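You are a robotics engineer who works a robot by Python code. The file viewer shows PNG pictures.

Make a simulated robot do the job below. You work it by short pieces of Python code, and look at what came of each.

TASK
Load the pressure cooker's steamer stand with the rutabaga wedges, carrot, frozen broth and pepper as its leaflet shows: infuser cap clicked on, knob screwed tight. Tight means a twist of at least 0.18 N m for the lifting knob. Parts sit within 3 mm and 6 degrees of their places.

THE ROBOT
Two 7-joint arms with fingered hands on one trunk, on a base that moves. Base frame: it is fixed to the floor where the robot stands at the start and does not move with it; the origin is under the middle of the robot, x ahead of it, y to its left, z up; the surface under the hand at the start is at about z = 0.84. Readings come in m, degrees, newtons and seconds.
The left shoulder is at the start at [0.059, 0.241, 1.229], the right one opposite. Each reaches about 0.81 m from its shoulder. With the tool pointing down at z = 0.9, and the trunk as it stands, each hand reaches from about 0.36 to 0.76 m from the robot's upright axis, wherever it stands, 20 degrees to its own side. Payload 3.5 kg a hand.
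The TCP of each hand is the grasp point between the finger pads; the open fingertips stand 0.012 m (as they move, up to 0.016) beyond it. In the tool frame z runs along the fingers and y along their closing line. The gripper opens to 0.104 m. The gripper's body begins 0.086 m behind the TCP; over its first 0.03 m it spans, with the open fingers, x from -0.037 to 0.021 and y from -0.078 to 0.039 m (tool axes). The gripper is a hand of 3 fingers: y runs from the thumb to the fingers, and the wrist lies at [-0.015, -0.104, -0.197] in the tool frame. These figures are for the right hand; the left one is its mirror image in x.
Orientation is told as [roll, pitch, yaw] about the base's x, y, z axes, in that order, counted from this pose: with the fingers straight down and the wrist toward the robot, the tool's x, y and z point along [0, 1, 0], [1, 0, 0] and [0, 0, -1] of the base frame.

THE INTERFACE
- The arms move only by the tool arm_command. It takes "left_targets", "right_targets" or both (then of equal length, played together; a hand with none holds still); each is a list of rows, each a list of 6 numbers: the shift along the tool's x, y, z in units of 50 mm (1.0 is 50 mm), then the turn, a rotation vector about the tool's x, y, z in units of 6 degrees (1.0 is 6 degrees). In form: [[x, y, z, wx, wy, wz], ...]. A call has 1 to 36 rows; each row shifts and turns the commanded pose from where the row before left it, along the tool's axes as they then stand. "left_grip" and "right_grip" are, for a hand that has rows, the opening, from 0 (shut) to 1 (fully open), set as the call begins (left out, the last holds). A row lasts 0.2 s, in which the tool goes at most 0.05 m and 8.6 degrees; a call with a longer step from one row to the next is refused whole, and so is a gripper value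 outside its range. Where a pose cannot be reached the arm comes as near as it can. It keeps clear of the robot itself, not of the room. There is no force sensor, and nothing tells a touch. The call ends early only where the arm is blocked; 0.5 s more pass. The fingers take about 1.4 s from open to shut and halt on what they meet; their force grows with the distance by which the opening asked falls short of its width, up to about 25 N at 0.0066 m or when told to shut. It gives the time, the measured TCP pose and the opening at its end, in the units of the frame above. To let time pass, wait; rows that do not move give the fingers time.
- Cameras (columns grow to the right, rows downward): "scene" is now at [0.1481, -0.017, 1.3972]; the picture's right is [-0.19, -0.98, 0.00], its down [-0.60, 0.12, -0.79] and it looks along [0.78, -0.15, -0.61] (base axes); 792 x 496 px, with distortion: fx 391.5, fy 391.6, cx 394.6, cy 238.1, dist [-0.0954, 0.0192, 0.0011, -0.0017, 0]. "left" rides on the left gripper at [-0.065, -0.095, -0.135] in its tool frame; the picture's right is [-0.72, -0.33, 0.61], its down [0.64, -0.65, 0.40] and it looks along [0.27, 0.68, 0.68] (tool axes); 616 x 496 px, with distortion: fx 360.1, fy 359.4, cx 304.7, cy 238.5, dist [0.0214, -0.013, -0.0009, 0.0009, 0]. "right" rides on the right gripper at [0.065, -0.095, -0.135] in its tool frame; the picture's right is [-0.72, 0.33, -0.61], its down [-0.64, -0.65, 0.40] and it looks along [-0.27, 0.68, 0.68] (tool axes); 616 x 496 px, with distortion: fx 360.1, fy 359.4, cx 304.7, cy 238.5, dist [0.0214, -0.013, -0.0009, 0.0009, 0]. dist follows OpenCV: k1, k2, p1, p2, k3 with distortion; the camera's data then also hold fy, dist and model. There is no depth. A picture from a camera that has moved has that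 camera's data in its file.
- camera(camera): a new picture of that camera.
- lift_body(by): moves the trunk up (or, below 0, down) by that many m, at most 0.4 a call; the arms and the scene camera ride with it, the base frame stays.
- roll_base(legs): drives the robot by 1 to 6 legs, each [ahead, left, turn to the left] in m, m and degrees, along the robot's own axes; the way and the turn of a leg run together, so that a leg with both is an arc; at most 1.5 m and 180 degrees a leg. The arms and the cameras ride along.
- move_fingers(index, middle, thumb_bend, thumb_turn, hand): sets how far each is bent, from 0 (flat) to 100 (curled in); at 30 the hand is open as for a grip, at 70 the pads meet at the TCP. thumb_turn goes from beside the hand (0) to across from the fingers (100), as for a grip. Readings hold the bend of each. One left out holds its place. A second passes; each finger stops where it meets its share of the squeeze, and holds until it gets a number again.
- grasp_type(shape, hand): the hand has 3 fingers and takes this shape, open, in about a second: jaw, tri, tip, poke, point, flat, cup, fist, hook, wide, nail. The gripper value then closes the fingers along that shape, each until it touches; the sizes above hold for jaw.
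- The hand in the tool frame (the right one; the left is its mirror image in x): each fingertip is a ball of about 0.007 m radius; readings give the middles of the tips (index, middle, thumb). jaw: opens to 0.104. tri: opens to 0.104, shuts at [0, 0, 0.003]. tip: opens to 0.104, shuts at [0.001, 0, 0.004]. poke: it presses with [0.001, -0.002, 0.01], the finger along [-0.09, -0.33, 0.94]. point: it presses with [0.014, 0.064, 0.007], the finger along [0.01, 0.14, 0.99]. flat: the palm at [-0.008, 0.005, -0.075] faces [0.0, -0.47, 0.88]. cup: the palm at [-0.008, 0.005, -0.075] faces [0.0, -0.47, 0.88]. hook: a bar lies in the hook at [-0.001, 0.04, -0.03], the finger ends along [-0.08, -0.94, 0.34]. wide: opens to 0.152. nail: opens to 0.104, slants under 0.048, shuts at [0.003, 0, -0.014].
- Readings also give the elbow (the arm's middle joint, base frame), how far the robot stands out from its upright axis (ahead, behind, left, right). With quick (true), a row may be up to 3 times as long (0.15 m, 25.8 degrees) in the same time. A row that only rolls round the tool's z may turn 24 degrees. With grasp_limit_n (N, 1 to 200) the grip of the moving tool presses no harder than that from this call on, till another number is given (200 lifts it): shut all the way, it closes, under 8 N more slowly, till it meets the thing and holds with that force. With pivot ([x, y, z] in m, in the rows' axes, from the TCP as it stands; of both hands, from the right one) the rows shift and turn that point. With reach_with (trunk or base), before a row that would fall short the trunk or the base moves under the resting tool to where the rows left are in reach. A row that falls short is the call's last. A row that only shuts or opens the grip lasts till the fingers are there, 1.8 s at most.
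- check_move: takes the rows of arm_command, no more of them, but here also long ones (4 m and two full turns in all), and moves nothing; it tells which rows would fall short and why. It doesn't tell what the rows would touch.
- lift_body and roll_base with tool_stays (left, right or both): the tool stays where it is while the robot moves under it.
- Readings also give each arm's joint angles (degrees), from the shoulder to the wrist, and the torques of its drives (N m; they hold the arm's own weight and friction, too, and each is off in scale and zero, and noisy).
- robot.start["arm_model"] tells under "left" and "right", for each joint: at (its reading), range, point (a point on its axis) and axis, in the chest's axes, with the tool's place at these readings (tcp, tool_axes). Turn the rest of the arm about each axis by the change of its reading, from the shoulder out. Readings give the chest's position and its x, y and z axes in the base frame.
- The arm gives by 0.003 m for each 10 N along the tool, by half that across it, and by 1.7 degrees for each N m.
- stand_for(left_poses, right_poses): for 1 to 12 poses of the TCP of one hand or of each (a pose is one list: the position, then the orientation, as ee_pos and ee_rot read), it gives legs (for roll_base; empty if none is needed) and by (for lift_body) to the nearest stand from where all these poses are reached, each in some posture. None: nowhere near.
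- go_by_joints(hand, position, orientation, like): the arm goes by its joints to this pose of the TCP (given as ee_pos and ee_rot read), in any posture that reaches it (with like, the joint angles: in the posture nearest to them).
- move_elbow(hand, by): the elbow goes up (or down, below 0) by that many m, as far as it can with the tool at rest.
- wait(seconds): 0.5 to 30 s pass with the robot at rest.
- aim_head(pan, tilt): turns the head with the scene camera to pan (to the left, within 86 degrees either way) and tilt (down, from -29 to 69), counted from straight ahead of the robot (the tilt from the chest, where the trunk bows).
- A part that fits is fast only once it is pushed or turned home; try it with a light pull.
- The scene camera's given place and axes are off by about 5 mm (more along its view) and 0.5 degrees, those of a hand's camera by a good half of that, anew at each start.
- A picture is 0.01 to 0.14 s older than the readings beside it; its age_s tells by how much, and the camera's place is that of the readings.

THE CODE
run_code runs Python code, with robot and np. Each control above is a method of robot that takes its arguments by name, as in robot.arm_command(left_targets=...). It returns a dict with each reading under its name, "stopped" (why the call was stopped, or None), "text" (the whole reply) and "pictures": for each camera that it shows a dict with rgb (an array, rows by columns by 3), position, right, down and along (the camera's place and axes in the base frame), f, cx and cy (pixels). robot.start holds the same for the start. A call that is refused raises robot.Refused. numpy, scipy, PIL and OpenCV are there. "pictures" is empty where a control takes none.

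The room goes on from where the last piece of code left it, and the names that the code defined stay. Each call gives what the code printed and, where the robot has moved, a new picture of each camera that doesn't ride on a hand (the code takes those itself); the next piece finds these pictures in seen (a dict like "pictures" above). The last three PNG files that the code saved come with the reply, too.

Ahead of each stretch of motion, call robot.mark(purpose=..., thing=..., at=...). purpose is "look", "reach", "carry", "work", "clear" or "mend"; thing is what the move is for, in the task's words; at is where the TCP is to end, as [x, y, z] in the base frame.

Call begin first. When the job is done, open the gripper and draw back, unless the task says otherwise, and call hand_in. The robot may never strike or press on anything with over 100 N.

Request:
begin()

```text
The code runs in /workdir/runs/start0.
time: 0.0
left_ee_pos: [0.3182, 0.4827, 0.9811]
left_ee_rot: [0.0, -0.1, 0.0]
left_finger_gap: 0.1036
left_shape: jaw
left_bend: [30.0, 30.0, 30.0, 97.0]
left_fingertips: [[-0.0056, 0.0582, 0.0034], [0.0112, 0.0589, 0.0044], [0.0008, -0.0585, 0.0014]]
left_joint angles: [-26.5, 44.5, 53.4, 128.6, 64.9, -82.5, -0.6]
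left_joint torques: [0.72, 7.17, 3.73, 1.23, 0.13, 0.63, 0.18]
left_elbow: [-0.0325, 0.4683, 1.0532]
right_ee_pos: [0.446, -0.1561, 1.1017]
right_ee_rot: [0.0, 0.1, 0.0]
right_finger_gap: 0.1037
right_shape: jaw
right_bend: [30.0, 30.0, 30.0, 97.0]
right_fingertips: [[0.0063, 0.0581, 0.0033], [-0.011, 0.0593, 0.004], [0.0005, -0.0598, 0.0026]]
right_joint angles: [71.8, 35.5, -46.5, 129.7, 50.5, -115.2, 65.7]
right_joint torques: [9.22, 0.75, 3.9, 0.53, -0.52, 0.17, 0.06]
right_elbow: [0.3043, -0.4, 1.1392]
trunk travel left (down, up): [-0.325, 0.429]
robot x, y, heading: [0.0, 0.0021, 0.0]
stands out: [0.522, 0.24, 0.555, 0.473]
chest position: [0.0393, -0.0007, 1.2303]
chest axes: [[0.9941, 0.0, -0.1082], [0.0, 1.0, 0.0], [0.1082, 0.0, 0.9941]]
head pan, tilt: [-11.0, 37.5]
at 0 s; pictures: scene
```

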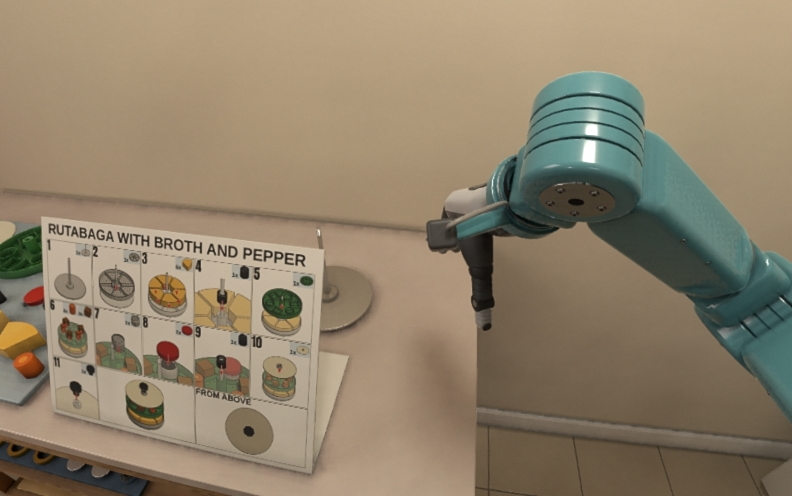

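```python
from PIL import Image
import cv2, json
print(robot.start.keys())
def show(p, name, box=None, scale=1):
    im = Image.fromarray(p['rgb'] if isinstance(p,dict) else p)
    if box: im = im.crop(box)
    if scale!=1: im = im.resize((int(im.width*scale), int(im.height*scale)), Image.LANCZOS)
    im.save(name)
s = robot.start['pictures']['scene']
print({k:v for k,v in s.items() if k!='rgb'})
show(s,'a.png',(30,200,340,490),4)
r = robot.camera(camera='left'); L=r['pictures']['left']; show(L,'l.png',scale=1.5)
r = robot.camera(camera='right'); R=r['pictures']['right']; show(R,'r.png',scale=1.5)
print(r['text'])
print(robot.start['arm_model'])
```

```text
dict_keys(['stopped', 'text', 'time', 'left_ee_pos', 'left_ee_rot', 'left_finger_gap', 'left_shape', 'left_bend', 'left_fingertips', 'left_joint angles', 'left_joint torques', 'left_elbow', 'right_ee_pos', 'right_ee_rot', 'right_finger_gap', 'right_shape', 'right_bend', 'right_fingertips', 'right_joint angles', 'right_joint torques', 'right_elbow', 'trunk travel left (down, up)', 'robot x, y, heading', 'stands out', 'chest position', 'chest axes', 'head pan, tilt', 'pictures', 'arm_model'])
{'position': array([ 0.1481, -0.017 ,  1.3972]), 'right': array([-0.1907, -0.9816,  0.    ]), 'down': array([-0.5972,  0.116 , -0.7937]), 'along': array([ 0.7791, -0.1514, -0.6083]), 'f': 391.5, 'cx': 394.6, 'cy': 238.1, 'fy': 391.6, 'dist': array([-0.0954,  0.0192,  0.0011, -0.0017,  0.    ]), 'model': 'radial', 'age_s': 0.026}
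taken
{'left': {'at': [-26.47, 44.47, 53.37, 128.56, 64.9, -82.51, -0.65], 'range': [[-66.0, 170.0], [-23.0, 147.0], [-147.0, 147.0], [2.0, 144.0], [-164.0, 164.0], [-115.0, 115.0], [-172.0, 172.0]], 'point': [[0.02, 0.1735, 0.0], [0.02, 0.2405, 0.0], [-0.0088, 0.3039, -0.0578], [-0.0534, 0.4683, -0.1858], [0.0259, 0.4952, -0.1439], [0.1795, 0.4973, -0.0334], [0.2172, 0.4973, -0.0735]], 'axis': [[0.0, -1.0, 0.0], [0.8952, 0.0, -0.4457], [0.318, -0.7006, 0.6388], [0.5322, -0.4257, -0.7318], [-0.8118, -0.0111, -0.5838], [0.008, -0.9999, 0.0078], [-0.6847, 0.0002, 0.7288]], 'slides': [False, False, False, False, False, False, False], 'tcp': [0.3047, 0.4822, -0.2182], 'tool_axes': [[0.0002, 1.0, -0.0001], [0.9941, -0.0002, 0.1082], [0.1082, -0.0001, -0.9941]]}, 'right': {'at': [71.78, 35.52, -46.49, 129.7, 50.5, -115.16, 65.73], 'range': [[-66.0, 170.0], [-23.0, 147.0], [-147.0, 147.0], [2.0, 144.0], [-164.0, 164.0], [-115.0, 115.0], [-172.0, 172.0]], 'point': [[0.02, -0.1735, 0.0], [0.02, -0.2405, 0.0], [0.09, -0.2931, -0.023], [0.2709, -0.3988, -0.0618], [0.2974, -0.3273, -0.0075], [0.2936, -0.171, 0.0993], [0.3312, -0.171, 0.0592]], 'axis': [[0.0, -1.0, 0.0], [-0.3127, 0.0, -0.9499], [0.7731, -0.581, -0.2545], [-0.1531, -0.5603, 0.814], [-0.0202, 0.8253, 0.5643], [0.6649, -0.4104, 0.6241], [0.6844, 0.0001, -0.7291]], 'slides': [False, False, False, False, False, False, False], 'tcp': [0.4187, -0.1559, -0.0855], 'tool_axes': [[-0.0005, 1.0, -0.0004], [0.9942, 0.0006, 0.1078], [0.1078, -0.0003, -0.9942]]}}
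at 0 s; pictures: a.png, l.png, r.png
```

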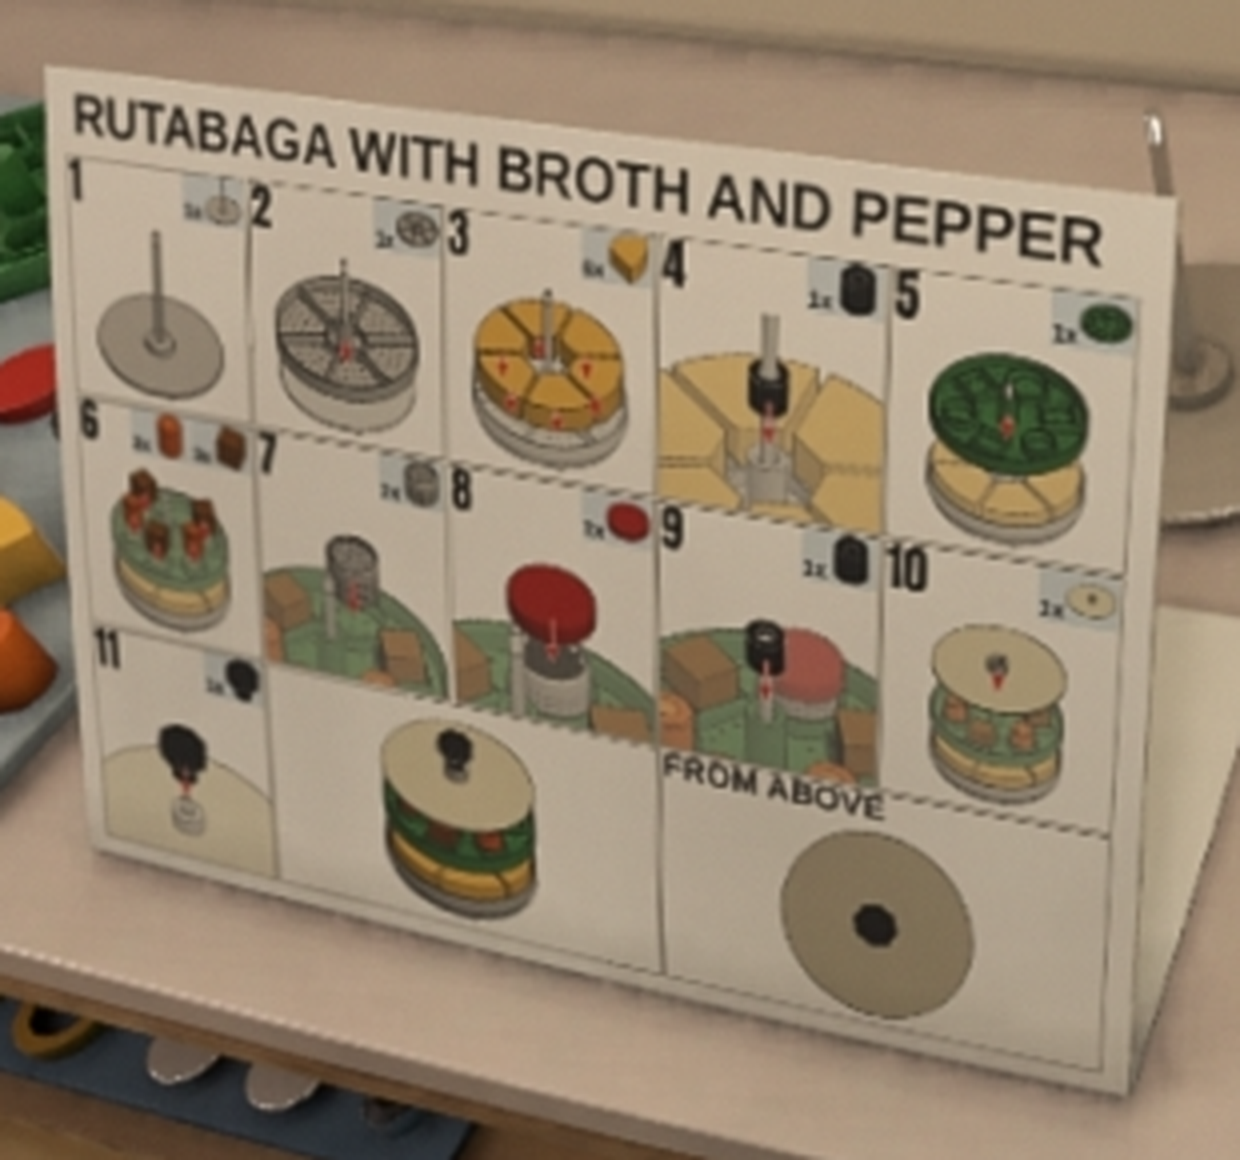

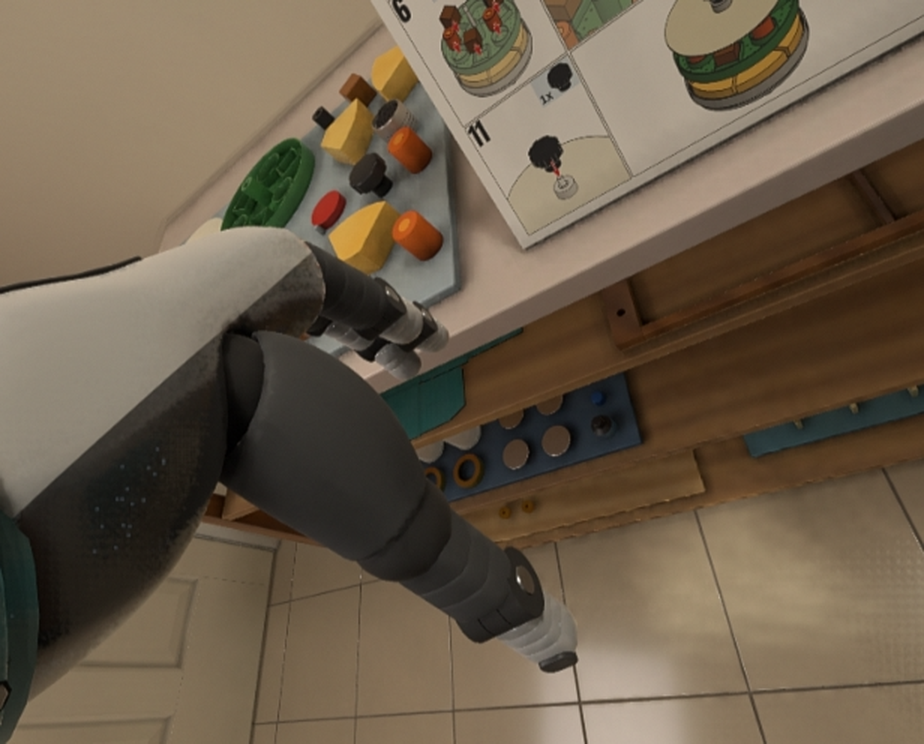

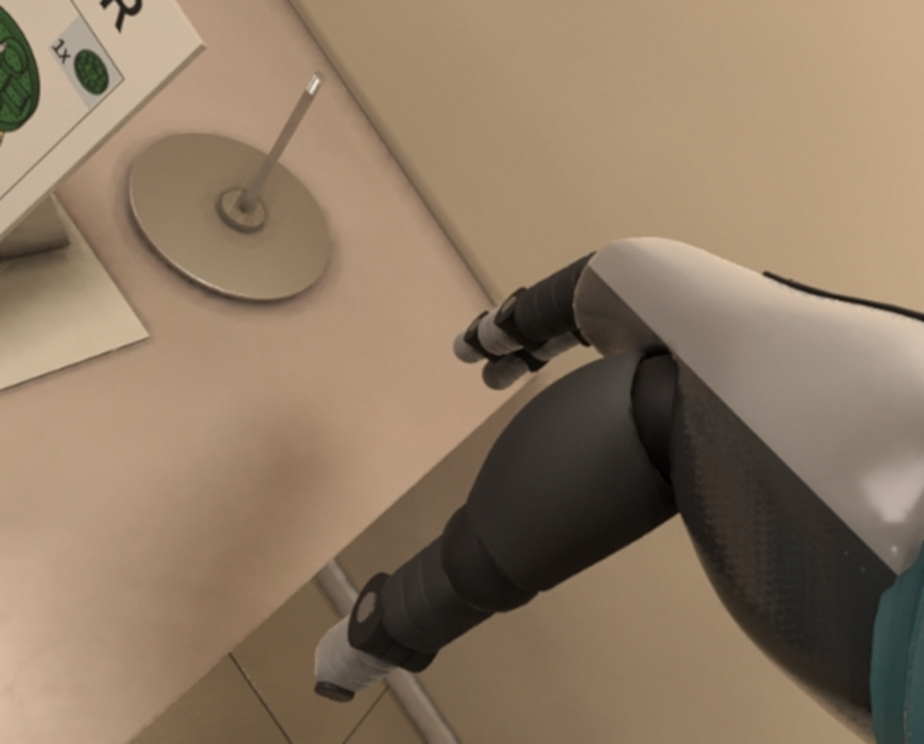

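```python
S0 = robot.start['pictures']['scene']; L0=L; R0=R
robot.mark(purpose="look", thing="parts on the board", at=[0.3182,0.4827,0.9811])
r = robot.aim_head(pan=38, tilt=37)
print(r['text'])
S1 = r['pictures']['scene'] if r['pictures'] else robot.camera(camera='scene')['pictures']['scene']
print({k:v for k,v in S1.items() if k!='rgb'})
show(S1,'a.png',scale=2)
```

```text
time: 1.6
left_ee_pos: [0.3182, 0.4827, 0.9811]
left_ee_rot: [0.0, -0.1, 0.0]
left_finger_gap: 0.1036
left_shape: jaw
left_bend: [30.0, 30.0, 30.0, 97.0]
left_fingertips: [[-0.0056, 0.0582, 0.0034], [0.0112, 0.0589, 0.0044], [0.0008, -0.0585, 0.0014]]
left_joint angles: [-26.5, 44.5, 53.4, 128.6, 64.9, -82.5, -0.7]
left_joint torques: [0.85, 7.24, 3.55, 1.21, 0.12, 0.63, 0.18]
left_elbow: [-0.0325, 0.4683, 1.0532]
right_ee_pos: [0.446, -0.1561, 1.1017]
right_ee_rot: [0.0, 0.1, 0.0]
right_finger_gap: 0.1037
right_shape: jaw
right_bend: [30.0, 30.0, 30.0, 97.0]
right_fingertips: [[0.0063, 0.0581, 0.0033], [-0.011, 0.0593, 0.004], [0.0005, -0.0598, 0.0026]]
right_joint angles: [71.8, 35.5, -46.5, 129.7, 50.5, -115.2, 65.7]
right_joint torques: [9.36, 0.71, 4.01, 0.34, -0.54, 0.16, 0.04]
right_elbow: [0.3043, -0.4, 1.1392]
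trunk travel left (down, up): [-0.325, 0.429]
robot x, y, heading: [0.0, 0.0021, 0.0]
stands out: [0.522, 0.24, 0.555, 0.473]
chest position: [0.0394, -0.0007, 1.2303]
chest axes: [[0.9941, 0.0, -0.1082], [0.0, 1.0, 0.0], [0.1082, 0.0, 0.9941]]
head pan, tilt: [37.9, 36.9]
{'position': array([0.1311, 0.0552, 1.398 ]), 'right': array([ 0.6145, -0.7889,  0.    ]), 'down': array([-0.4742, -0.3693, -0.7992]), 'along': array([ 0.6305,  0.4911, -0.601 ]), 'f': 391.5, 'cx': 394.6, 'cy': 238.1, 'fy': 391.6, 'dist': array([-0.0954,  0.0192,  0.0011, -0.0017,  0.    ]), 'model': 'radial', 'age_s': 0.026}
at 2 s; pictures: scene, a.png
```

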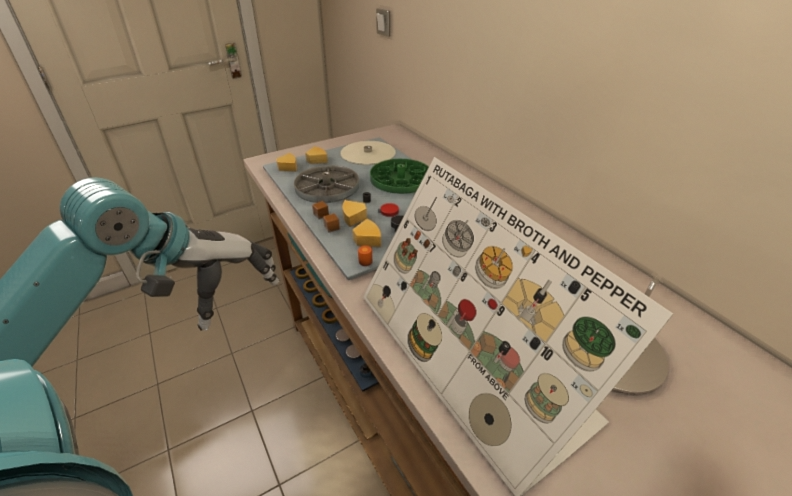

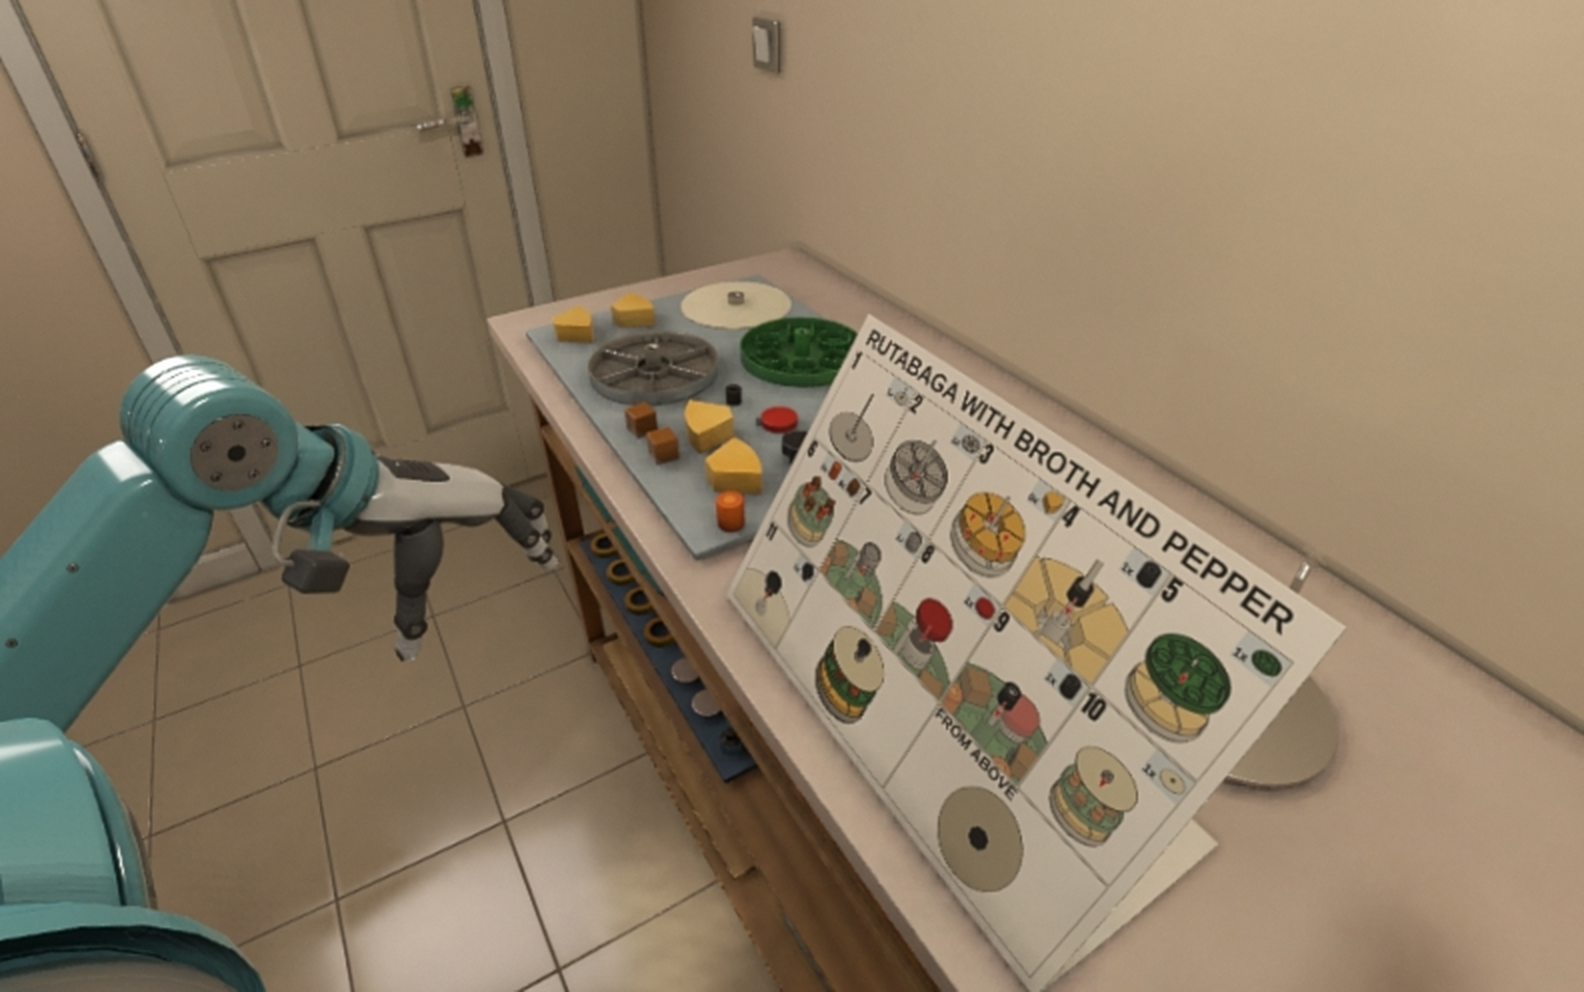

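```python
from scipy.spatial.transform import Rotation as Rot
from scipy.optimize import least_squares
np.set_printoptions(precision=4, suppress=True, linewidth=150)
def KD(c):
    K=np.array([[c['f'],0,c['cx']],[0,c.get('fy',c['f']),c['cy']],[0,0,1.]]); return K,np.array(c.get('dist',np.zeros(5)),float)
def camR(c):
    R=np.array([c['right'],c['down'],c['along']],float)
    u,_,vt=np.linalg.svd(R); return u@vt
def rays(c,uv):
    K,D=KD(c); uv=np.array(uv,float).reshape(-1,1,2)
    n=cv2.undistortPointsIter(uv,K,D,None,None,(cv2.TERM_CRITERIA_COUNT|cv2.TERM_CRITERIA_EPS,50,1e-9)).reshape(-1,2)
    d=np.c_[n,np.ones(len(n))]@camR(c); return d/np.linalg.norm(d,axis=1,keepdims=True)
def onz(c,uv,z):
    d=rays(c,uv); p=np.array(c['position']); t=(z-p[2])/d[:,2]; o=p+d*t[:,None]; return o[0] if np.ndim(uv)==1 else o
def proj(c,P):
    K,D=KD(c); P=np.array(P,float); one=P.ndim==1
    q=(P.reshape(-1,3)-np.array(c['position']))@camR(c).T
    x=q[:,0]/q[:,2]; y=q[:,1]/q[:,2]; r2=x*x+y*y
    k=1+D[0]*r2+D[1]*r2**2+D[4]*r2**3
    xd=x*k+2*D[2]*x*y+D[3]*(r2+2*x*x); yd=y*k+D[2]*(r2+2*y*y)+2*D[3]*x*y
    o=np.c_[K[0,0]*xd+K[0,2],K[1,1]*yd+K[1,2]]
    o[q[:,2]<=0]=-1e4
    return o[0] if one else o
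def tri(obs):
    A=np.zeros((3,3)); b=np.zeros(3)
    for c,uv in obs:
        d=rays(c,uv)[0]; M=np.eye(3)-np.outer(d,d); A+=M; b+=M@np.array(c['position'])
    P=np.linalg.solve(A,b); return P,[np.round(proj(c,P)-np.array(uv),1) for c,uv in obs]
def rect(c,O,U,V,w,h,res):
    u=np.arange(0,w,res); v=np.arange(0,h,res); uu,vv=np.meshgrid(u,v)
    P=np.array(O)+uu[...,None]*np.array(U)+vv[...,None]*np.array(V)
    q=proj(c,P.reshape(-1,3)).reshape(uu.shape+(2,)).astype(np.float32)
    return cv2.remap(c['rgb'],q[...,0],q[...,1],cv2.INTER_CUBIC)
def ortho(c,x0,x1,y0,y1,z,res=0.0005,grid=0.05):
    # up=+x, left=+y
    im=rect(c,[x1,y1,z],[0,-1,0],[-1,0,0],y1-y0,x1-x0,res).copy()
    if grid:
        for x in np.arange(np.ceil(x0/grid)*grid,x1,grid):
            v=int(round((x1-x)/res)); cv2.line(im,(0,v),(12,v),(0,255,255),1); cv2.putText(im,'%.3f'%x,(14,v+4),0,0.4,(0,255,255),1)
        for y in np.arange(np.ceil(y0/grid)*grid,y1,grid):
            u=int(round((y1-y)/res)); cv2.line(im,(u,0),(u,12),(0,255,255),1); cv2.putText(im,'%.3f'%y,(u-18,24),0,0.4,(0,255,255),1)
            for x in np.arange(np.ceil(x0/grid)*grid,x1,grid):
                v=int(round((x1-x)/res)); cv2.drawMarker(im,(u,v),(0,255,255),cv2.MARKER_CROSS,5,1)
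    return im
print('leaf TR',tri([(S0,(323.5,249.5)),(S1,(672,313.5)),(R0,(205/1.5,45/1.5))]))
print('leaf BR',tri([(S0,(312.5,473)),(S1,(516,495))]))
print('leaf BL',tri([(S0,(52.5,412)),(S1,(364,300)),(L0,(524/1.5,248/1.5))]))
print('leaf TL',tri([(S0,(41.5,216.5)),(S1,(434,157))]))
print('foot',tri([(S0,(349.5,354.5)),(S1,(608.5,422.5)),(R0,(148/1.5,337/1.5))]))
print('rod top',tri([(S0,(318.7,229)),(S1,(654,281)),(R0,(317/1.5,76/1.5))]))
print('mat corner',tri([(S0,(20,404)),(S1,(349,278)),(L0,(458/1.5,290/1.5))]))
print('counter', onz(S1,[(244,159),(397,122),(481,495),(791,368)],0.84), onz(S0,[(478,232),(476,495),(0,190),(0,437)],0.84))
print('stand',onz(R0,(240/1.5,210/1.5),0.85))
```

```text
leaf TR (array([ 0.5187, -0.0087,  1.1014]), [array([5.2, 0.7]), array([-3.8, -2.2]), array([-2.6, -5.1])])
leaf BR (array([0.3591, 0.0457, 0.8787]), [array([0.1, 0.3]), array([ 0.1, -0.3])])
leaf BL (array([0.515 , 0.4335, 0.8567]), [array([ 3. , -0.2]), array([-1.8, -4.4]), array([5.8, 1.5])])
leaf TL (array([0.6165, 0.3543, 1.1331]), [array([0.3, 1. ]), array([ 0.2, -0.8])])
foot (array([ 0.5556, -0.0238,  0.8385]), [array([3.2, 1.1]), array([-1.2, -2.8]), array([-1.8, -1.1])])
rod top (array([0.6958, 0.0025, 1.0071]), [array([2.9, 0.1]), array([-2.4, -0.2]), array([-0.3, -2.8])])
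mat corner (array([0.537 , 0.4934, 0.8571]), [array([ 2.6, -0.4]), array([-1.7, -1.6]), array([ 1.6, -0.1])])
counter [[ 0.7545  1.1741  0.84  ]
 [ 1.3283  0.9753  0.84  ]
 [ 0.3486  0.0819  0.84  ]
 [ 0.8483 -0.2775  0.84  ]] [[ 0.8472 -0.3569  0.84  ]
 [ 0.3069 -0.1554  0.84  ]
 [ 1.3386  0.9975  0.84  ]
 [ 0.4955  0.5154  0.84  ]]
stand [0.6973 0.0012 0.85  ]
at 2 s; pictures: none, as the robot has not moved
```

```python
def und(c,uv):
    K,D=KD(c); return cv2.undistortPointsIter(np.array(uv,float).reshape(-1,1,2),K,D,None,None,(3,50,1e-9)).reshape(-1,2)
def rectH(c,corners,W,H,roi=(0,0,1,1)):
    n=und(c,corners).astype(np.float32)
    Hm=cv2.getPerspectiveTransform(np.float32([[0,0],[1,0],[1,1],[0,1]]),n)
    uu,vv=np.meshgrid(np.linspace(roi[0],roi[2],W),np.linspace(roi[1],roi[3],H))
    q=np.stack([uu,vv,np.ones_like(uu)],-1)@Hm.T
    P=(q/q[...,2:]).reshape(-1,3)@camR(c)+np.array(c['position'])
    m=proj(c,P).reshape(H,W,2).astype(np.float32)
    return cv2.remap(c['rgb'],m[...,0],m[...,1],cv2.INTER_LANCZOS4)
c0=[(41.5,216.5),(323.5,249.5),(312.5,473),(52.5,412)]
c1=[(434,157),(672,313.5),(516,495),(364,300)]
Image.fromarray(rectH(S0,c0,1600,1150)).save('a.png')
Image.fromarray(rectH(S1,c1,1600,1150)).save('b.png')
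show(S1,'c.png',(250,125,450,290),7)
```

```text
at 2 s; pictures: a.png, b.png, c.png
```

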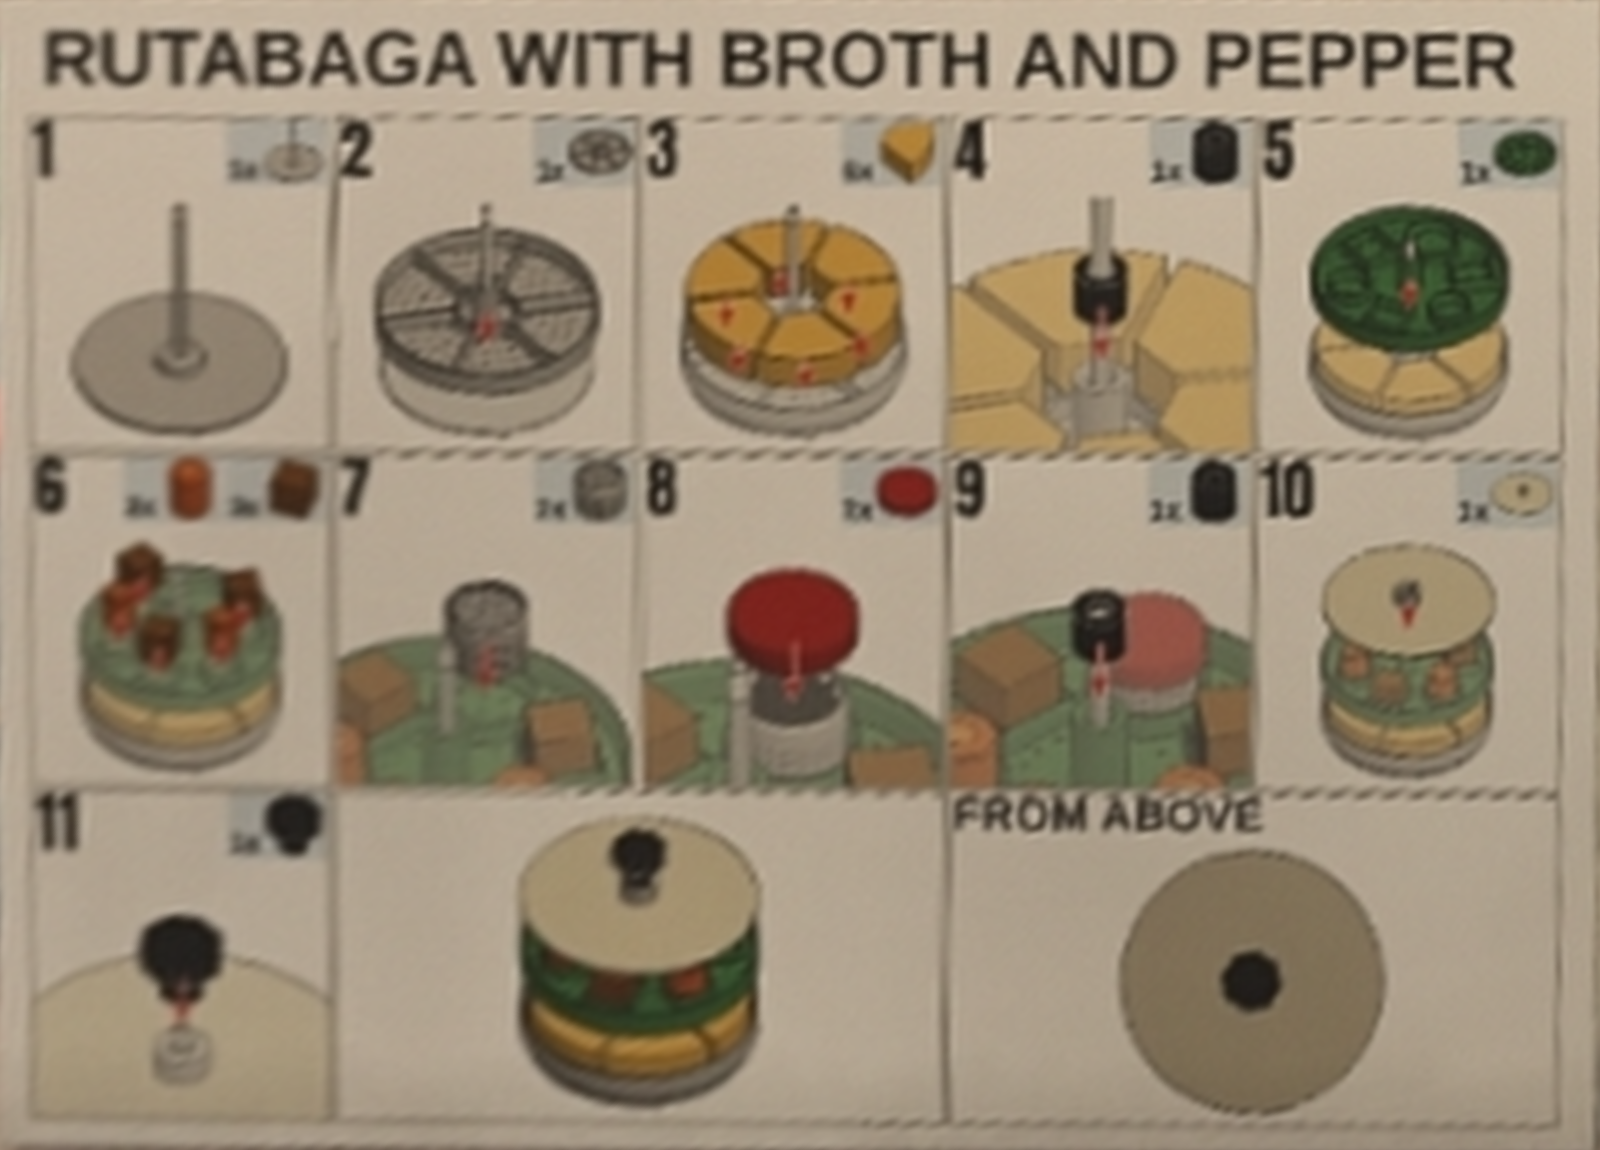

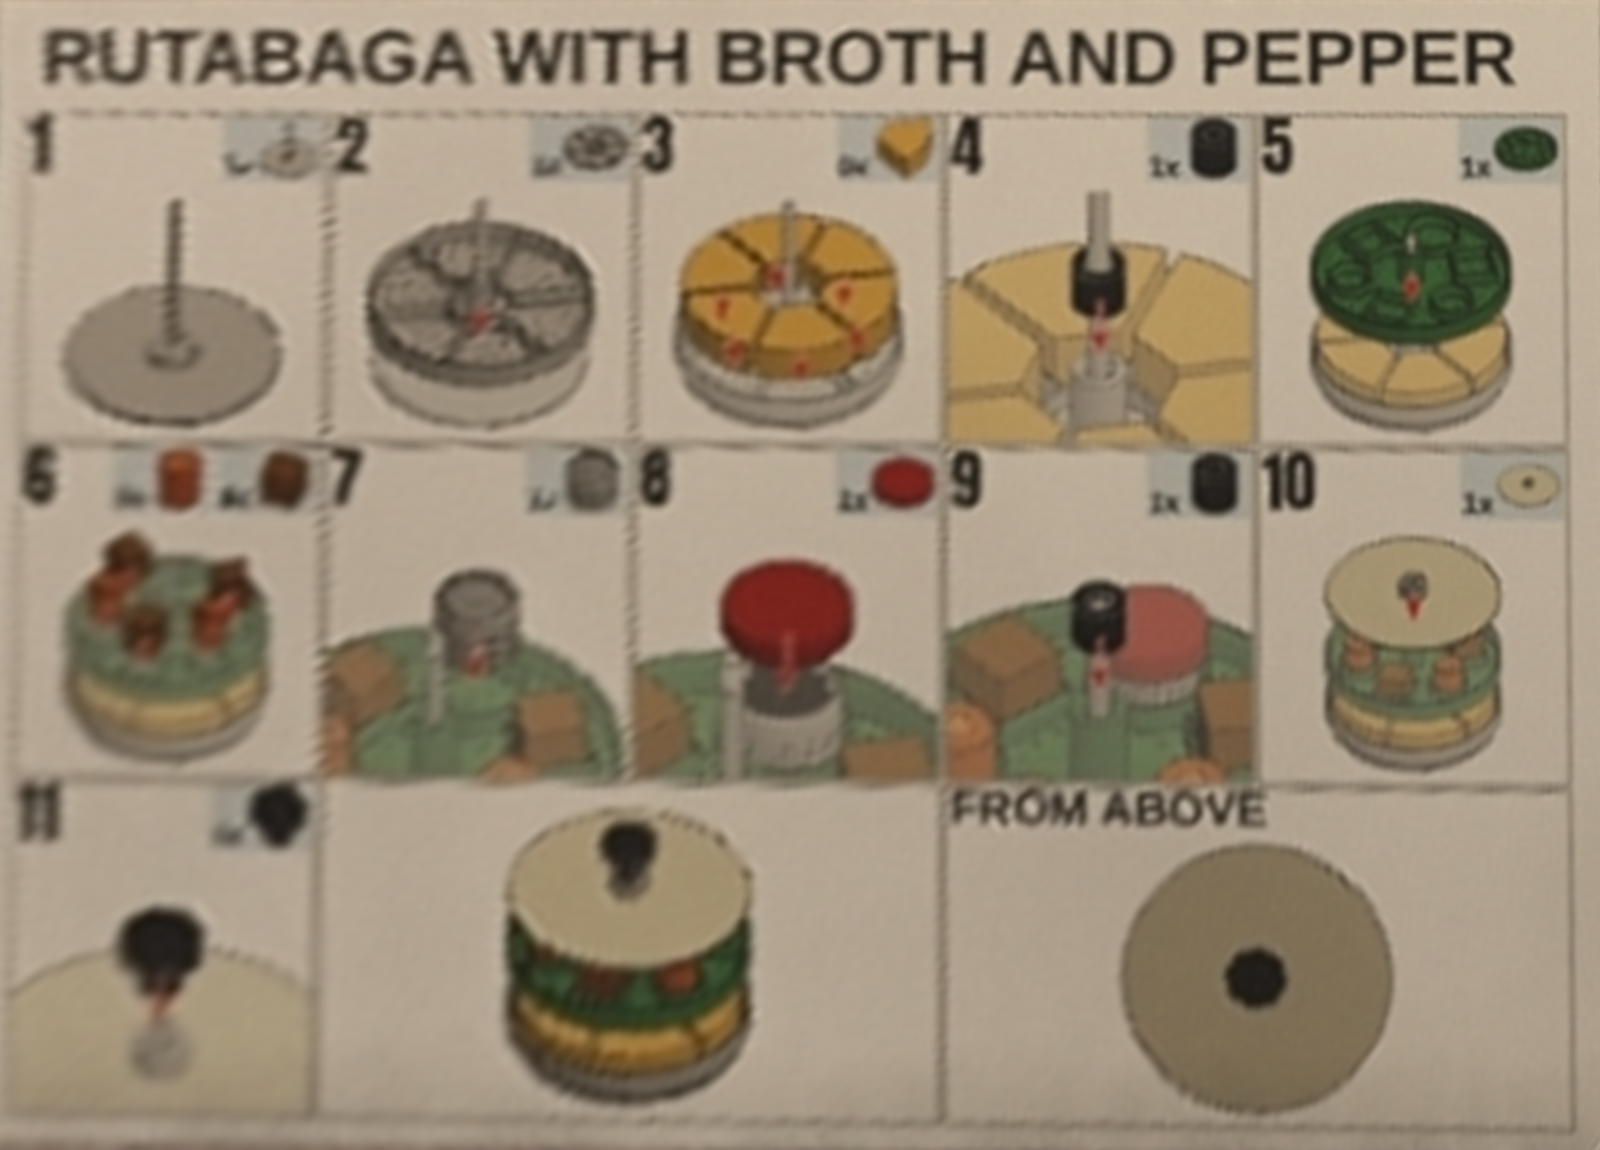

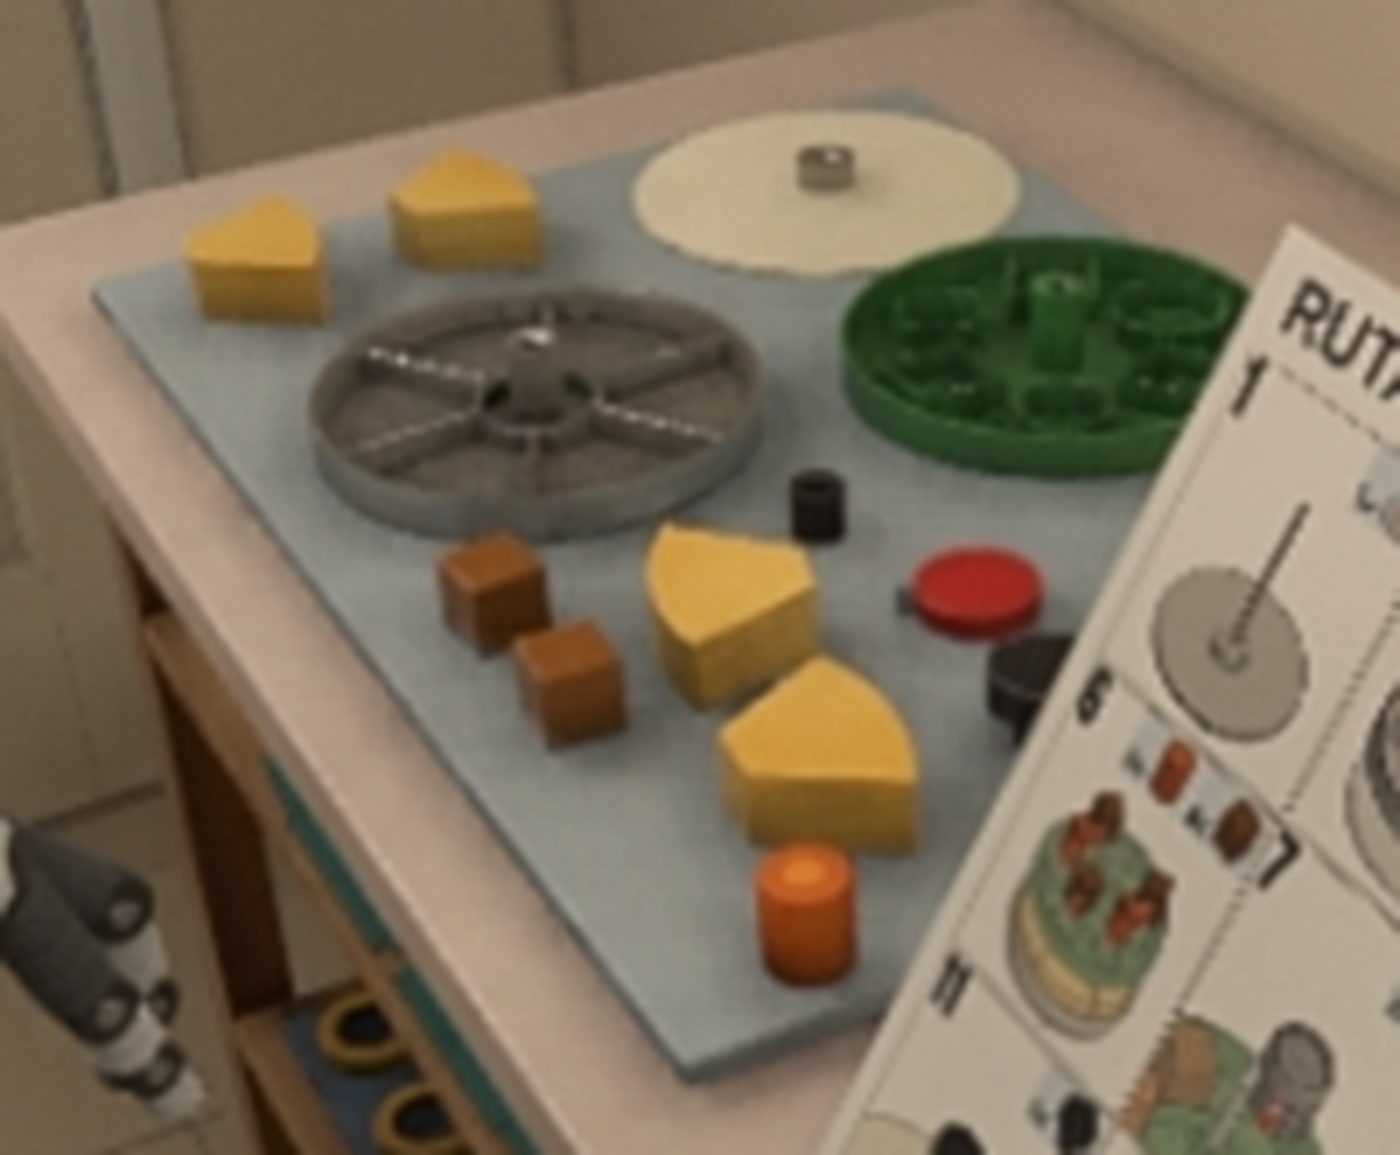

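```python
import time, os
print(os.cpu_count())
AM=robot.start['arm_model']
def rotm(a,ang):
    a=np.array(a,float); a=a/np.linalg.norm(a); K=np.array([[0,-a[2],a[1]],[a[2],0,-a[0]],[-a[1],a[0],0]])
    return np.eye(3)+np.sin(ang)*K+(1-np.cos(ang))*K@K
def orthon(R):
    u,_,vt=np.linalg.svd(R); return u@vt
def fk(side,q):
    m=AM[side]; R=np.eye(3); t=np.zeros(3); pts=[]; axs=[]
    for i in range(7):
        p=np.array(m['point'][i]); a=np.array(m['axis'][i])
        pts.append(R@p+t); axs.append(R@a)
        Ri=rotm(a,np.radians(q[i]-m['at'][i])); t=t+R@(p-Ri@p); R=R@Ri
    return R@np.array(m['tcp'])+t, R@orthon(np.array(m['tool_axes']).T), np.array(pts), np.array(axs)
RT0=np.array([[0,1,0],[1,0,0],[0,0,-1.]]).T
def rpy2R(rpy): return Rot.from_euler('xyz',rpy,degrees=True).as_matrix()@RT0
def R2rpy(R): return Rot.from_matrix(R@RT0.T).as_euler('xyz',degrees=True)
st=robot.start
def chest(st): return np.array(st['chest position']), orthon(np.array(st['chest axes']).T)
cp,cR=chest(st)
for s_ in ('left','right'):
    p,R_,pts,axs=fk(s_,st[s_+'_joint angles']); print(cp+cR@p, R2rpy(cR@R_)); print(pts@cR.T+cp)
p,R_,pts,axs=fk('right',[0]*7); print(p,R_,pts,axs)
# wall, counter
print(onz(S0,[(480,423),(750,450)],0.0), onz(S0,[(480,407),(750,433)],0.0))
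th=np.radians(-20.5); CU=np.array([np.cos(th),np.sin(th),0]); CV=np.array([-np.sin(th),np.cos(th),0]); CR=np.array([CU,CV,[0,0,1]]).T
def toC(P): return np.array(P)@CR
def toB(P): return np.array(P)@CR.T
print(toC(onz(S0,[(480,423),(750,450)],0.0)))
print(toC(onz(S1,[(290,160),(367,150),(326,183),(400,176),(365,255),(264,167),(349,278),(379,139)],0.85)))
print(toC(onz(S1,[(0,330),(130,282),(270,240),(300,330)],0.0)))
```

```text
2
[0.3186 0.4815 0.9807] [ 0.0185 -0.018  -0.0007]
[[ 0.0592  0.1728  1.2281]
 [ 0.0592  0.2398  1.2281]
 [ 0.0243  0.3032  1.1738]
 [-0.0339  0.4677  1.0515]
 [ 0.0495  0.4945  1.0846]
 [ 0.2141  0.4965  1.1779]
 [ 0.2472  0.4965  1.134 ]]
[ 0.4462 -0.1566  1.1001] [-0.0648  0.0257  0.0562]
[[ 0.0592 -0.1742  1.2281]
 [ 0.0592 -0.2412  1.2281]
 [ 0.1263 -0.2938  1.1977]
 [ 0.302  -0.3994  1.1396]
 [ 0.3342 -0.3279  1.1907]
 [ 0.3419 -0.1716  1.2973]
 [ 0.3749 -0.1716  1.2534]]
[-0.0153 -0.2254 -0.8005] [[-0.0002  0.7986 -0.6019]
 [ 1.      0.0001 -0.0001]
 [ 0.     -0.6019 -0.7986]] [[ 0.02   -0.1735  0.    ]
 [ 0.02   -0.2405  0.    ]
 [ 0.02   -0.2405 -0.0905]
 [ 0.0487 -0.2404 -0.3017]
 [ 0.0201 -0.2405 -0.3908]
 [ 0.02   -0.2405 -0.5801]
 [ 0.02   -0.2405 -0.6351]] [[ 0.     -1.      0.    ]
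 [-1.      0.      0.    ]
 [-0.     -0.     -1.    ]
 [ 0.0001 -1.      0.    ]
 [-0.0001 -0.     -1.    ]
 [ 0.0002 -1.     -0.    ]
 [-0.0001  0.     -1.    ]]
[[ 0.7777 -0.461   0.    ]
 [ 0.4451 -1.3998  0.    ]] [[ 0.8383 -0.4831  0.    ]
 [ 0.4968 -1.4556  0.    ]]
[[ 0.8899 -0.1594  0.    ]
 [ 0.9071 -1.1552  0.    ]]
[[0.4178 1.2503 0.85  ]
 [0.6637 1.185  0.85  ]
 [0.4552 1.0469 0.85  ]
 [0.6591 0.9706 0.85  ]
 [0.3971 0.6998 0.85  ]
 [0.3315 1.247  0.85  ]
 [0.334  0.6513 0.85  ]
 [0.7444 1.2454 0.85  ]]
[[-0.9373  2.054   0.    ]
 [-0.3348  2.0918  0.    ]
 [ 0.4358  2.054  -0.    ]
 [ 0.3448  1.3134  0.    ]]
at 2 s; pictures: none, as the robot has not moved
```

```python
LOG=[]
def upd(r):
    global st
    st=r; LOG.append({k:v for k,v in r.items() if k not in('pictures','text')})
    if r.get('stopped'): print('STOPPED:',r['stopped'])
    return r
def base():
    x,y,h=st['robot x, y, heading']; c=toC([x,y,0]); return np.array([c[0],c[1],h+20.5])
def brief():
    print('t',st['time'],'base',base().round(4),'R tcp(C)',toC(st['right_ee_pos']).round(4),'rot',st['right_ee_rot'],'gap',st['right_finger_gap'],'bend',st['right_bend'])
    print('  q',st['right_joint angles'],'tau',st['right_joint torques'],'elbow',toC(st['right_elbow']).round(3),'chest',toC(st['chest position']).round(4))
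PICS=[]
def snap(cam):
    r=robot.camera(camera=cam); p=r['pictures'][cam]; p=dict(p); p['st']=LOG[-1] if LOG else None; p['cam']=cam; p['id']=len(PICS); PICS.append(p); return p
robot.mark(purpose="reach", thing="steel tray", at=list(toB([0.455,1.047,0.88])))
upd(robot.lift_body(by=0.13)); brief(); print(st['chest axes'], st['left_ee_pos'], st['stands out'])
d=toB([0,0.6,0])
upd(robot.roll_base(legs=[[d[0],d[1]-0.002,0]])); brief()
upd(robot.aim_head(pan=14, tilt=50))
S2=snap('scene'); show(S2,'a.png',scale=2)
R2=snap('right'); show(R2,'r.png',scale=1.5)
L2=snap('left'); show(L2,'l.png',scale=1.5)
print(st['text'])
```

```text
t 3.6 base [-0.0007  0.002  20.5   ] R tcp(C) [0.4728 0.0097 1.2295] rot [-0.1, 0.2, 0.0] gap 0.1037 bend [30.0, 30.0, 30.0, 97.0]
  q [64.6, 31.9, -42.7, 124.2, 45.2, -115.2, 58.6] tau [10.02, 0.33, 4.21, 0.6, -0.39, 0.14, 0.08] elbow [ 0.394 -0.26   1.253] chest [0.0131 0.0058 1.3607]
[[0.9993, 0.0, -0.0376], [0.0, 1.0, 0.0], [0.0376, 0.0, 0.9993]] [0.3183, 0.4838, 1.1105] [0.522, 0.24, 0.558, 0.457]
t 7.1 base [ 0.0101  0.5911 19.2   ] R tcp(C) [0.4833 0.5958 1.2294] rot [0.0, 0.0, -1.2] gap 0.1037 bend [30.0, 30.0, 30.0, 97.0]
  q [64.7, 31.8, -42.7, 124.1, 45.2, -115.2, 58.6] tau [9.66, 0.92, 3.95, 1.11, -0.5, 0.27, 0.01] elbow [0.401 0.328 1.254] chest [0.023  0.5978 1.3603]
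time: 8.4
left_ee_pos: [0.5456, 1.0295, 1.1115]
left_ee_rot: [0.0, -0.2, -1.3]
left_finger_gap: 0.1036
left_shape: jaw
left_bend: [30.0, 30.0, 30.0, 97.0]
left_fingertips: [[-0.0056, 0.0582, 0.0034], [0.0112, 0.0589, 0.0044], [0.0008, -0.0585, 0.0014]]
left_joint angles: [-23.0, 45.9, 47.3, 125.4, 61.8, -84.1, -0.1]
left_joint torques: [1.85, 7.97, 3.53, 1.34, 0.11, 0.65, 0.21]
left_elbow: [0.1962, 1.0273, 1.1753]
right_ee_pos: [0.6613, 0.3887, 1.2301]
right_ee_rot: [0.0, 0.0, -1.2]
right_finger_gap: 0.1037
right_shape: jaw
right_bend: [30.0, 30.0, 30.0, 97.0]
right_fingertips: [[0.0063, 0.0581, 0.0033], [-0.011, 0.0593, 0.004], [0.0005, -0.0598, 0.0026]]
right_joint angles: [64.7, 31.8, -42.7, 124.1, 45.2, -115.2, 58.6]
right_joint torques: [9.83, 0.51, 4.12, 0.49, -0.45, 0.2, 0.06]
right_elbow: [0.4904, 0.1672, 1.2541]
trunk travel left (down, up): [-0.455, 0.3]
robot x, y, heading: [0.2167, 0.5506, -1.2]
stands out: [0.522, 0.24, 0.558, 0.457]
chest position: [0.2323, 0.5527, 1.3611]
chest axes: [[0.9991, -0.02, -0.0373], [0.02, 0.9998, 0.0], [0.0373, -0.0008, 0.9993]]
head pan, tilt: [14.1, 50.0]
at 8 s; pictures: scene, a.png, r.png, l.png
```

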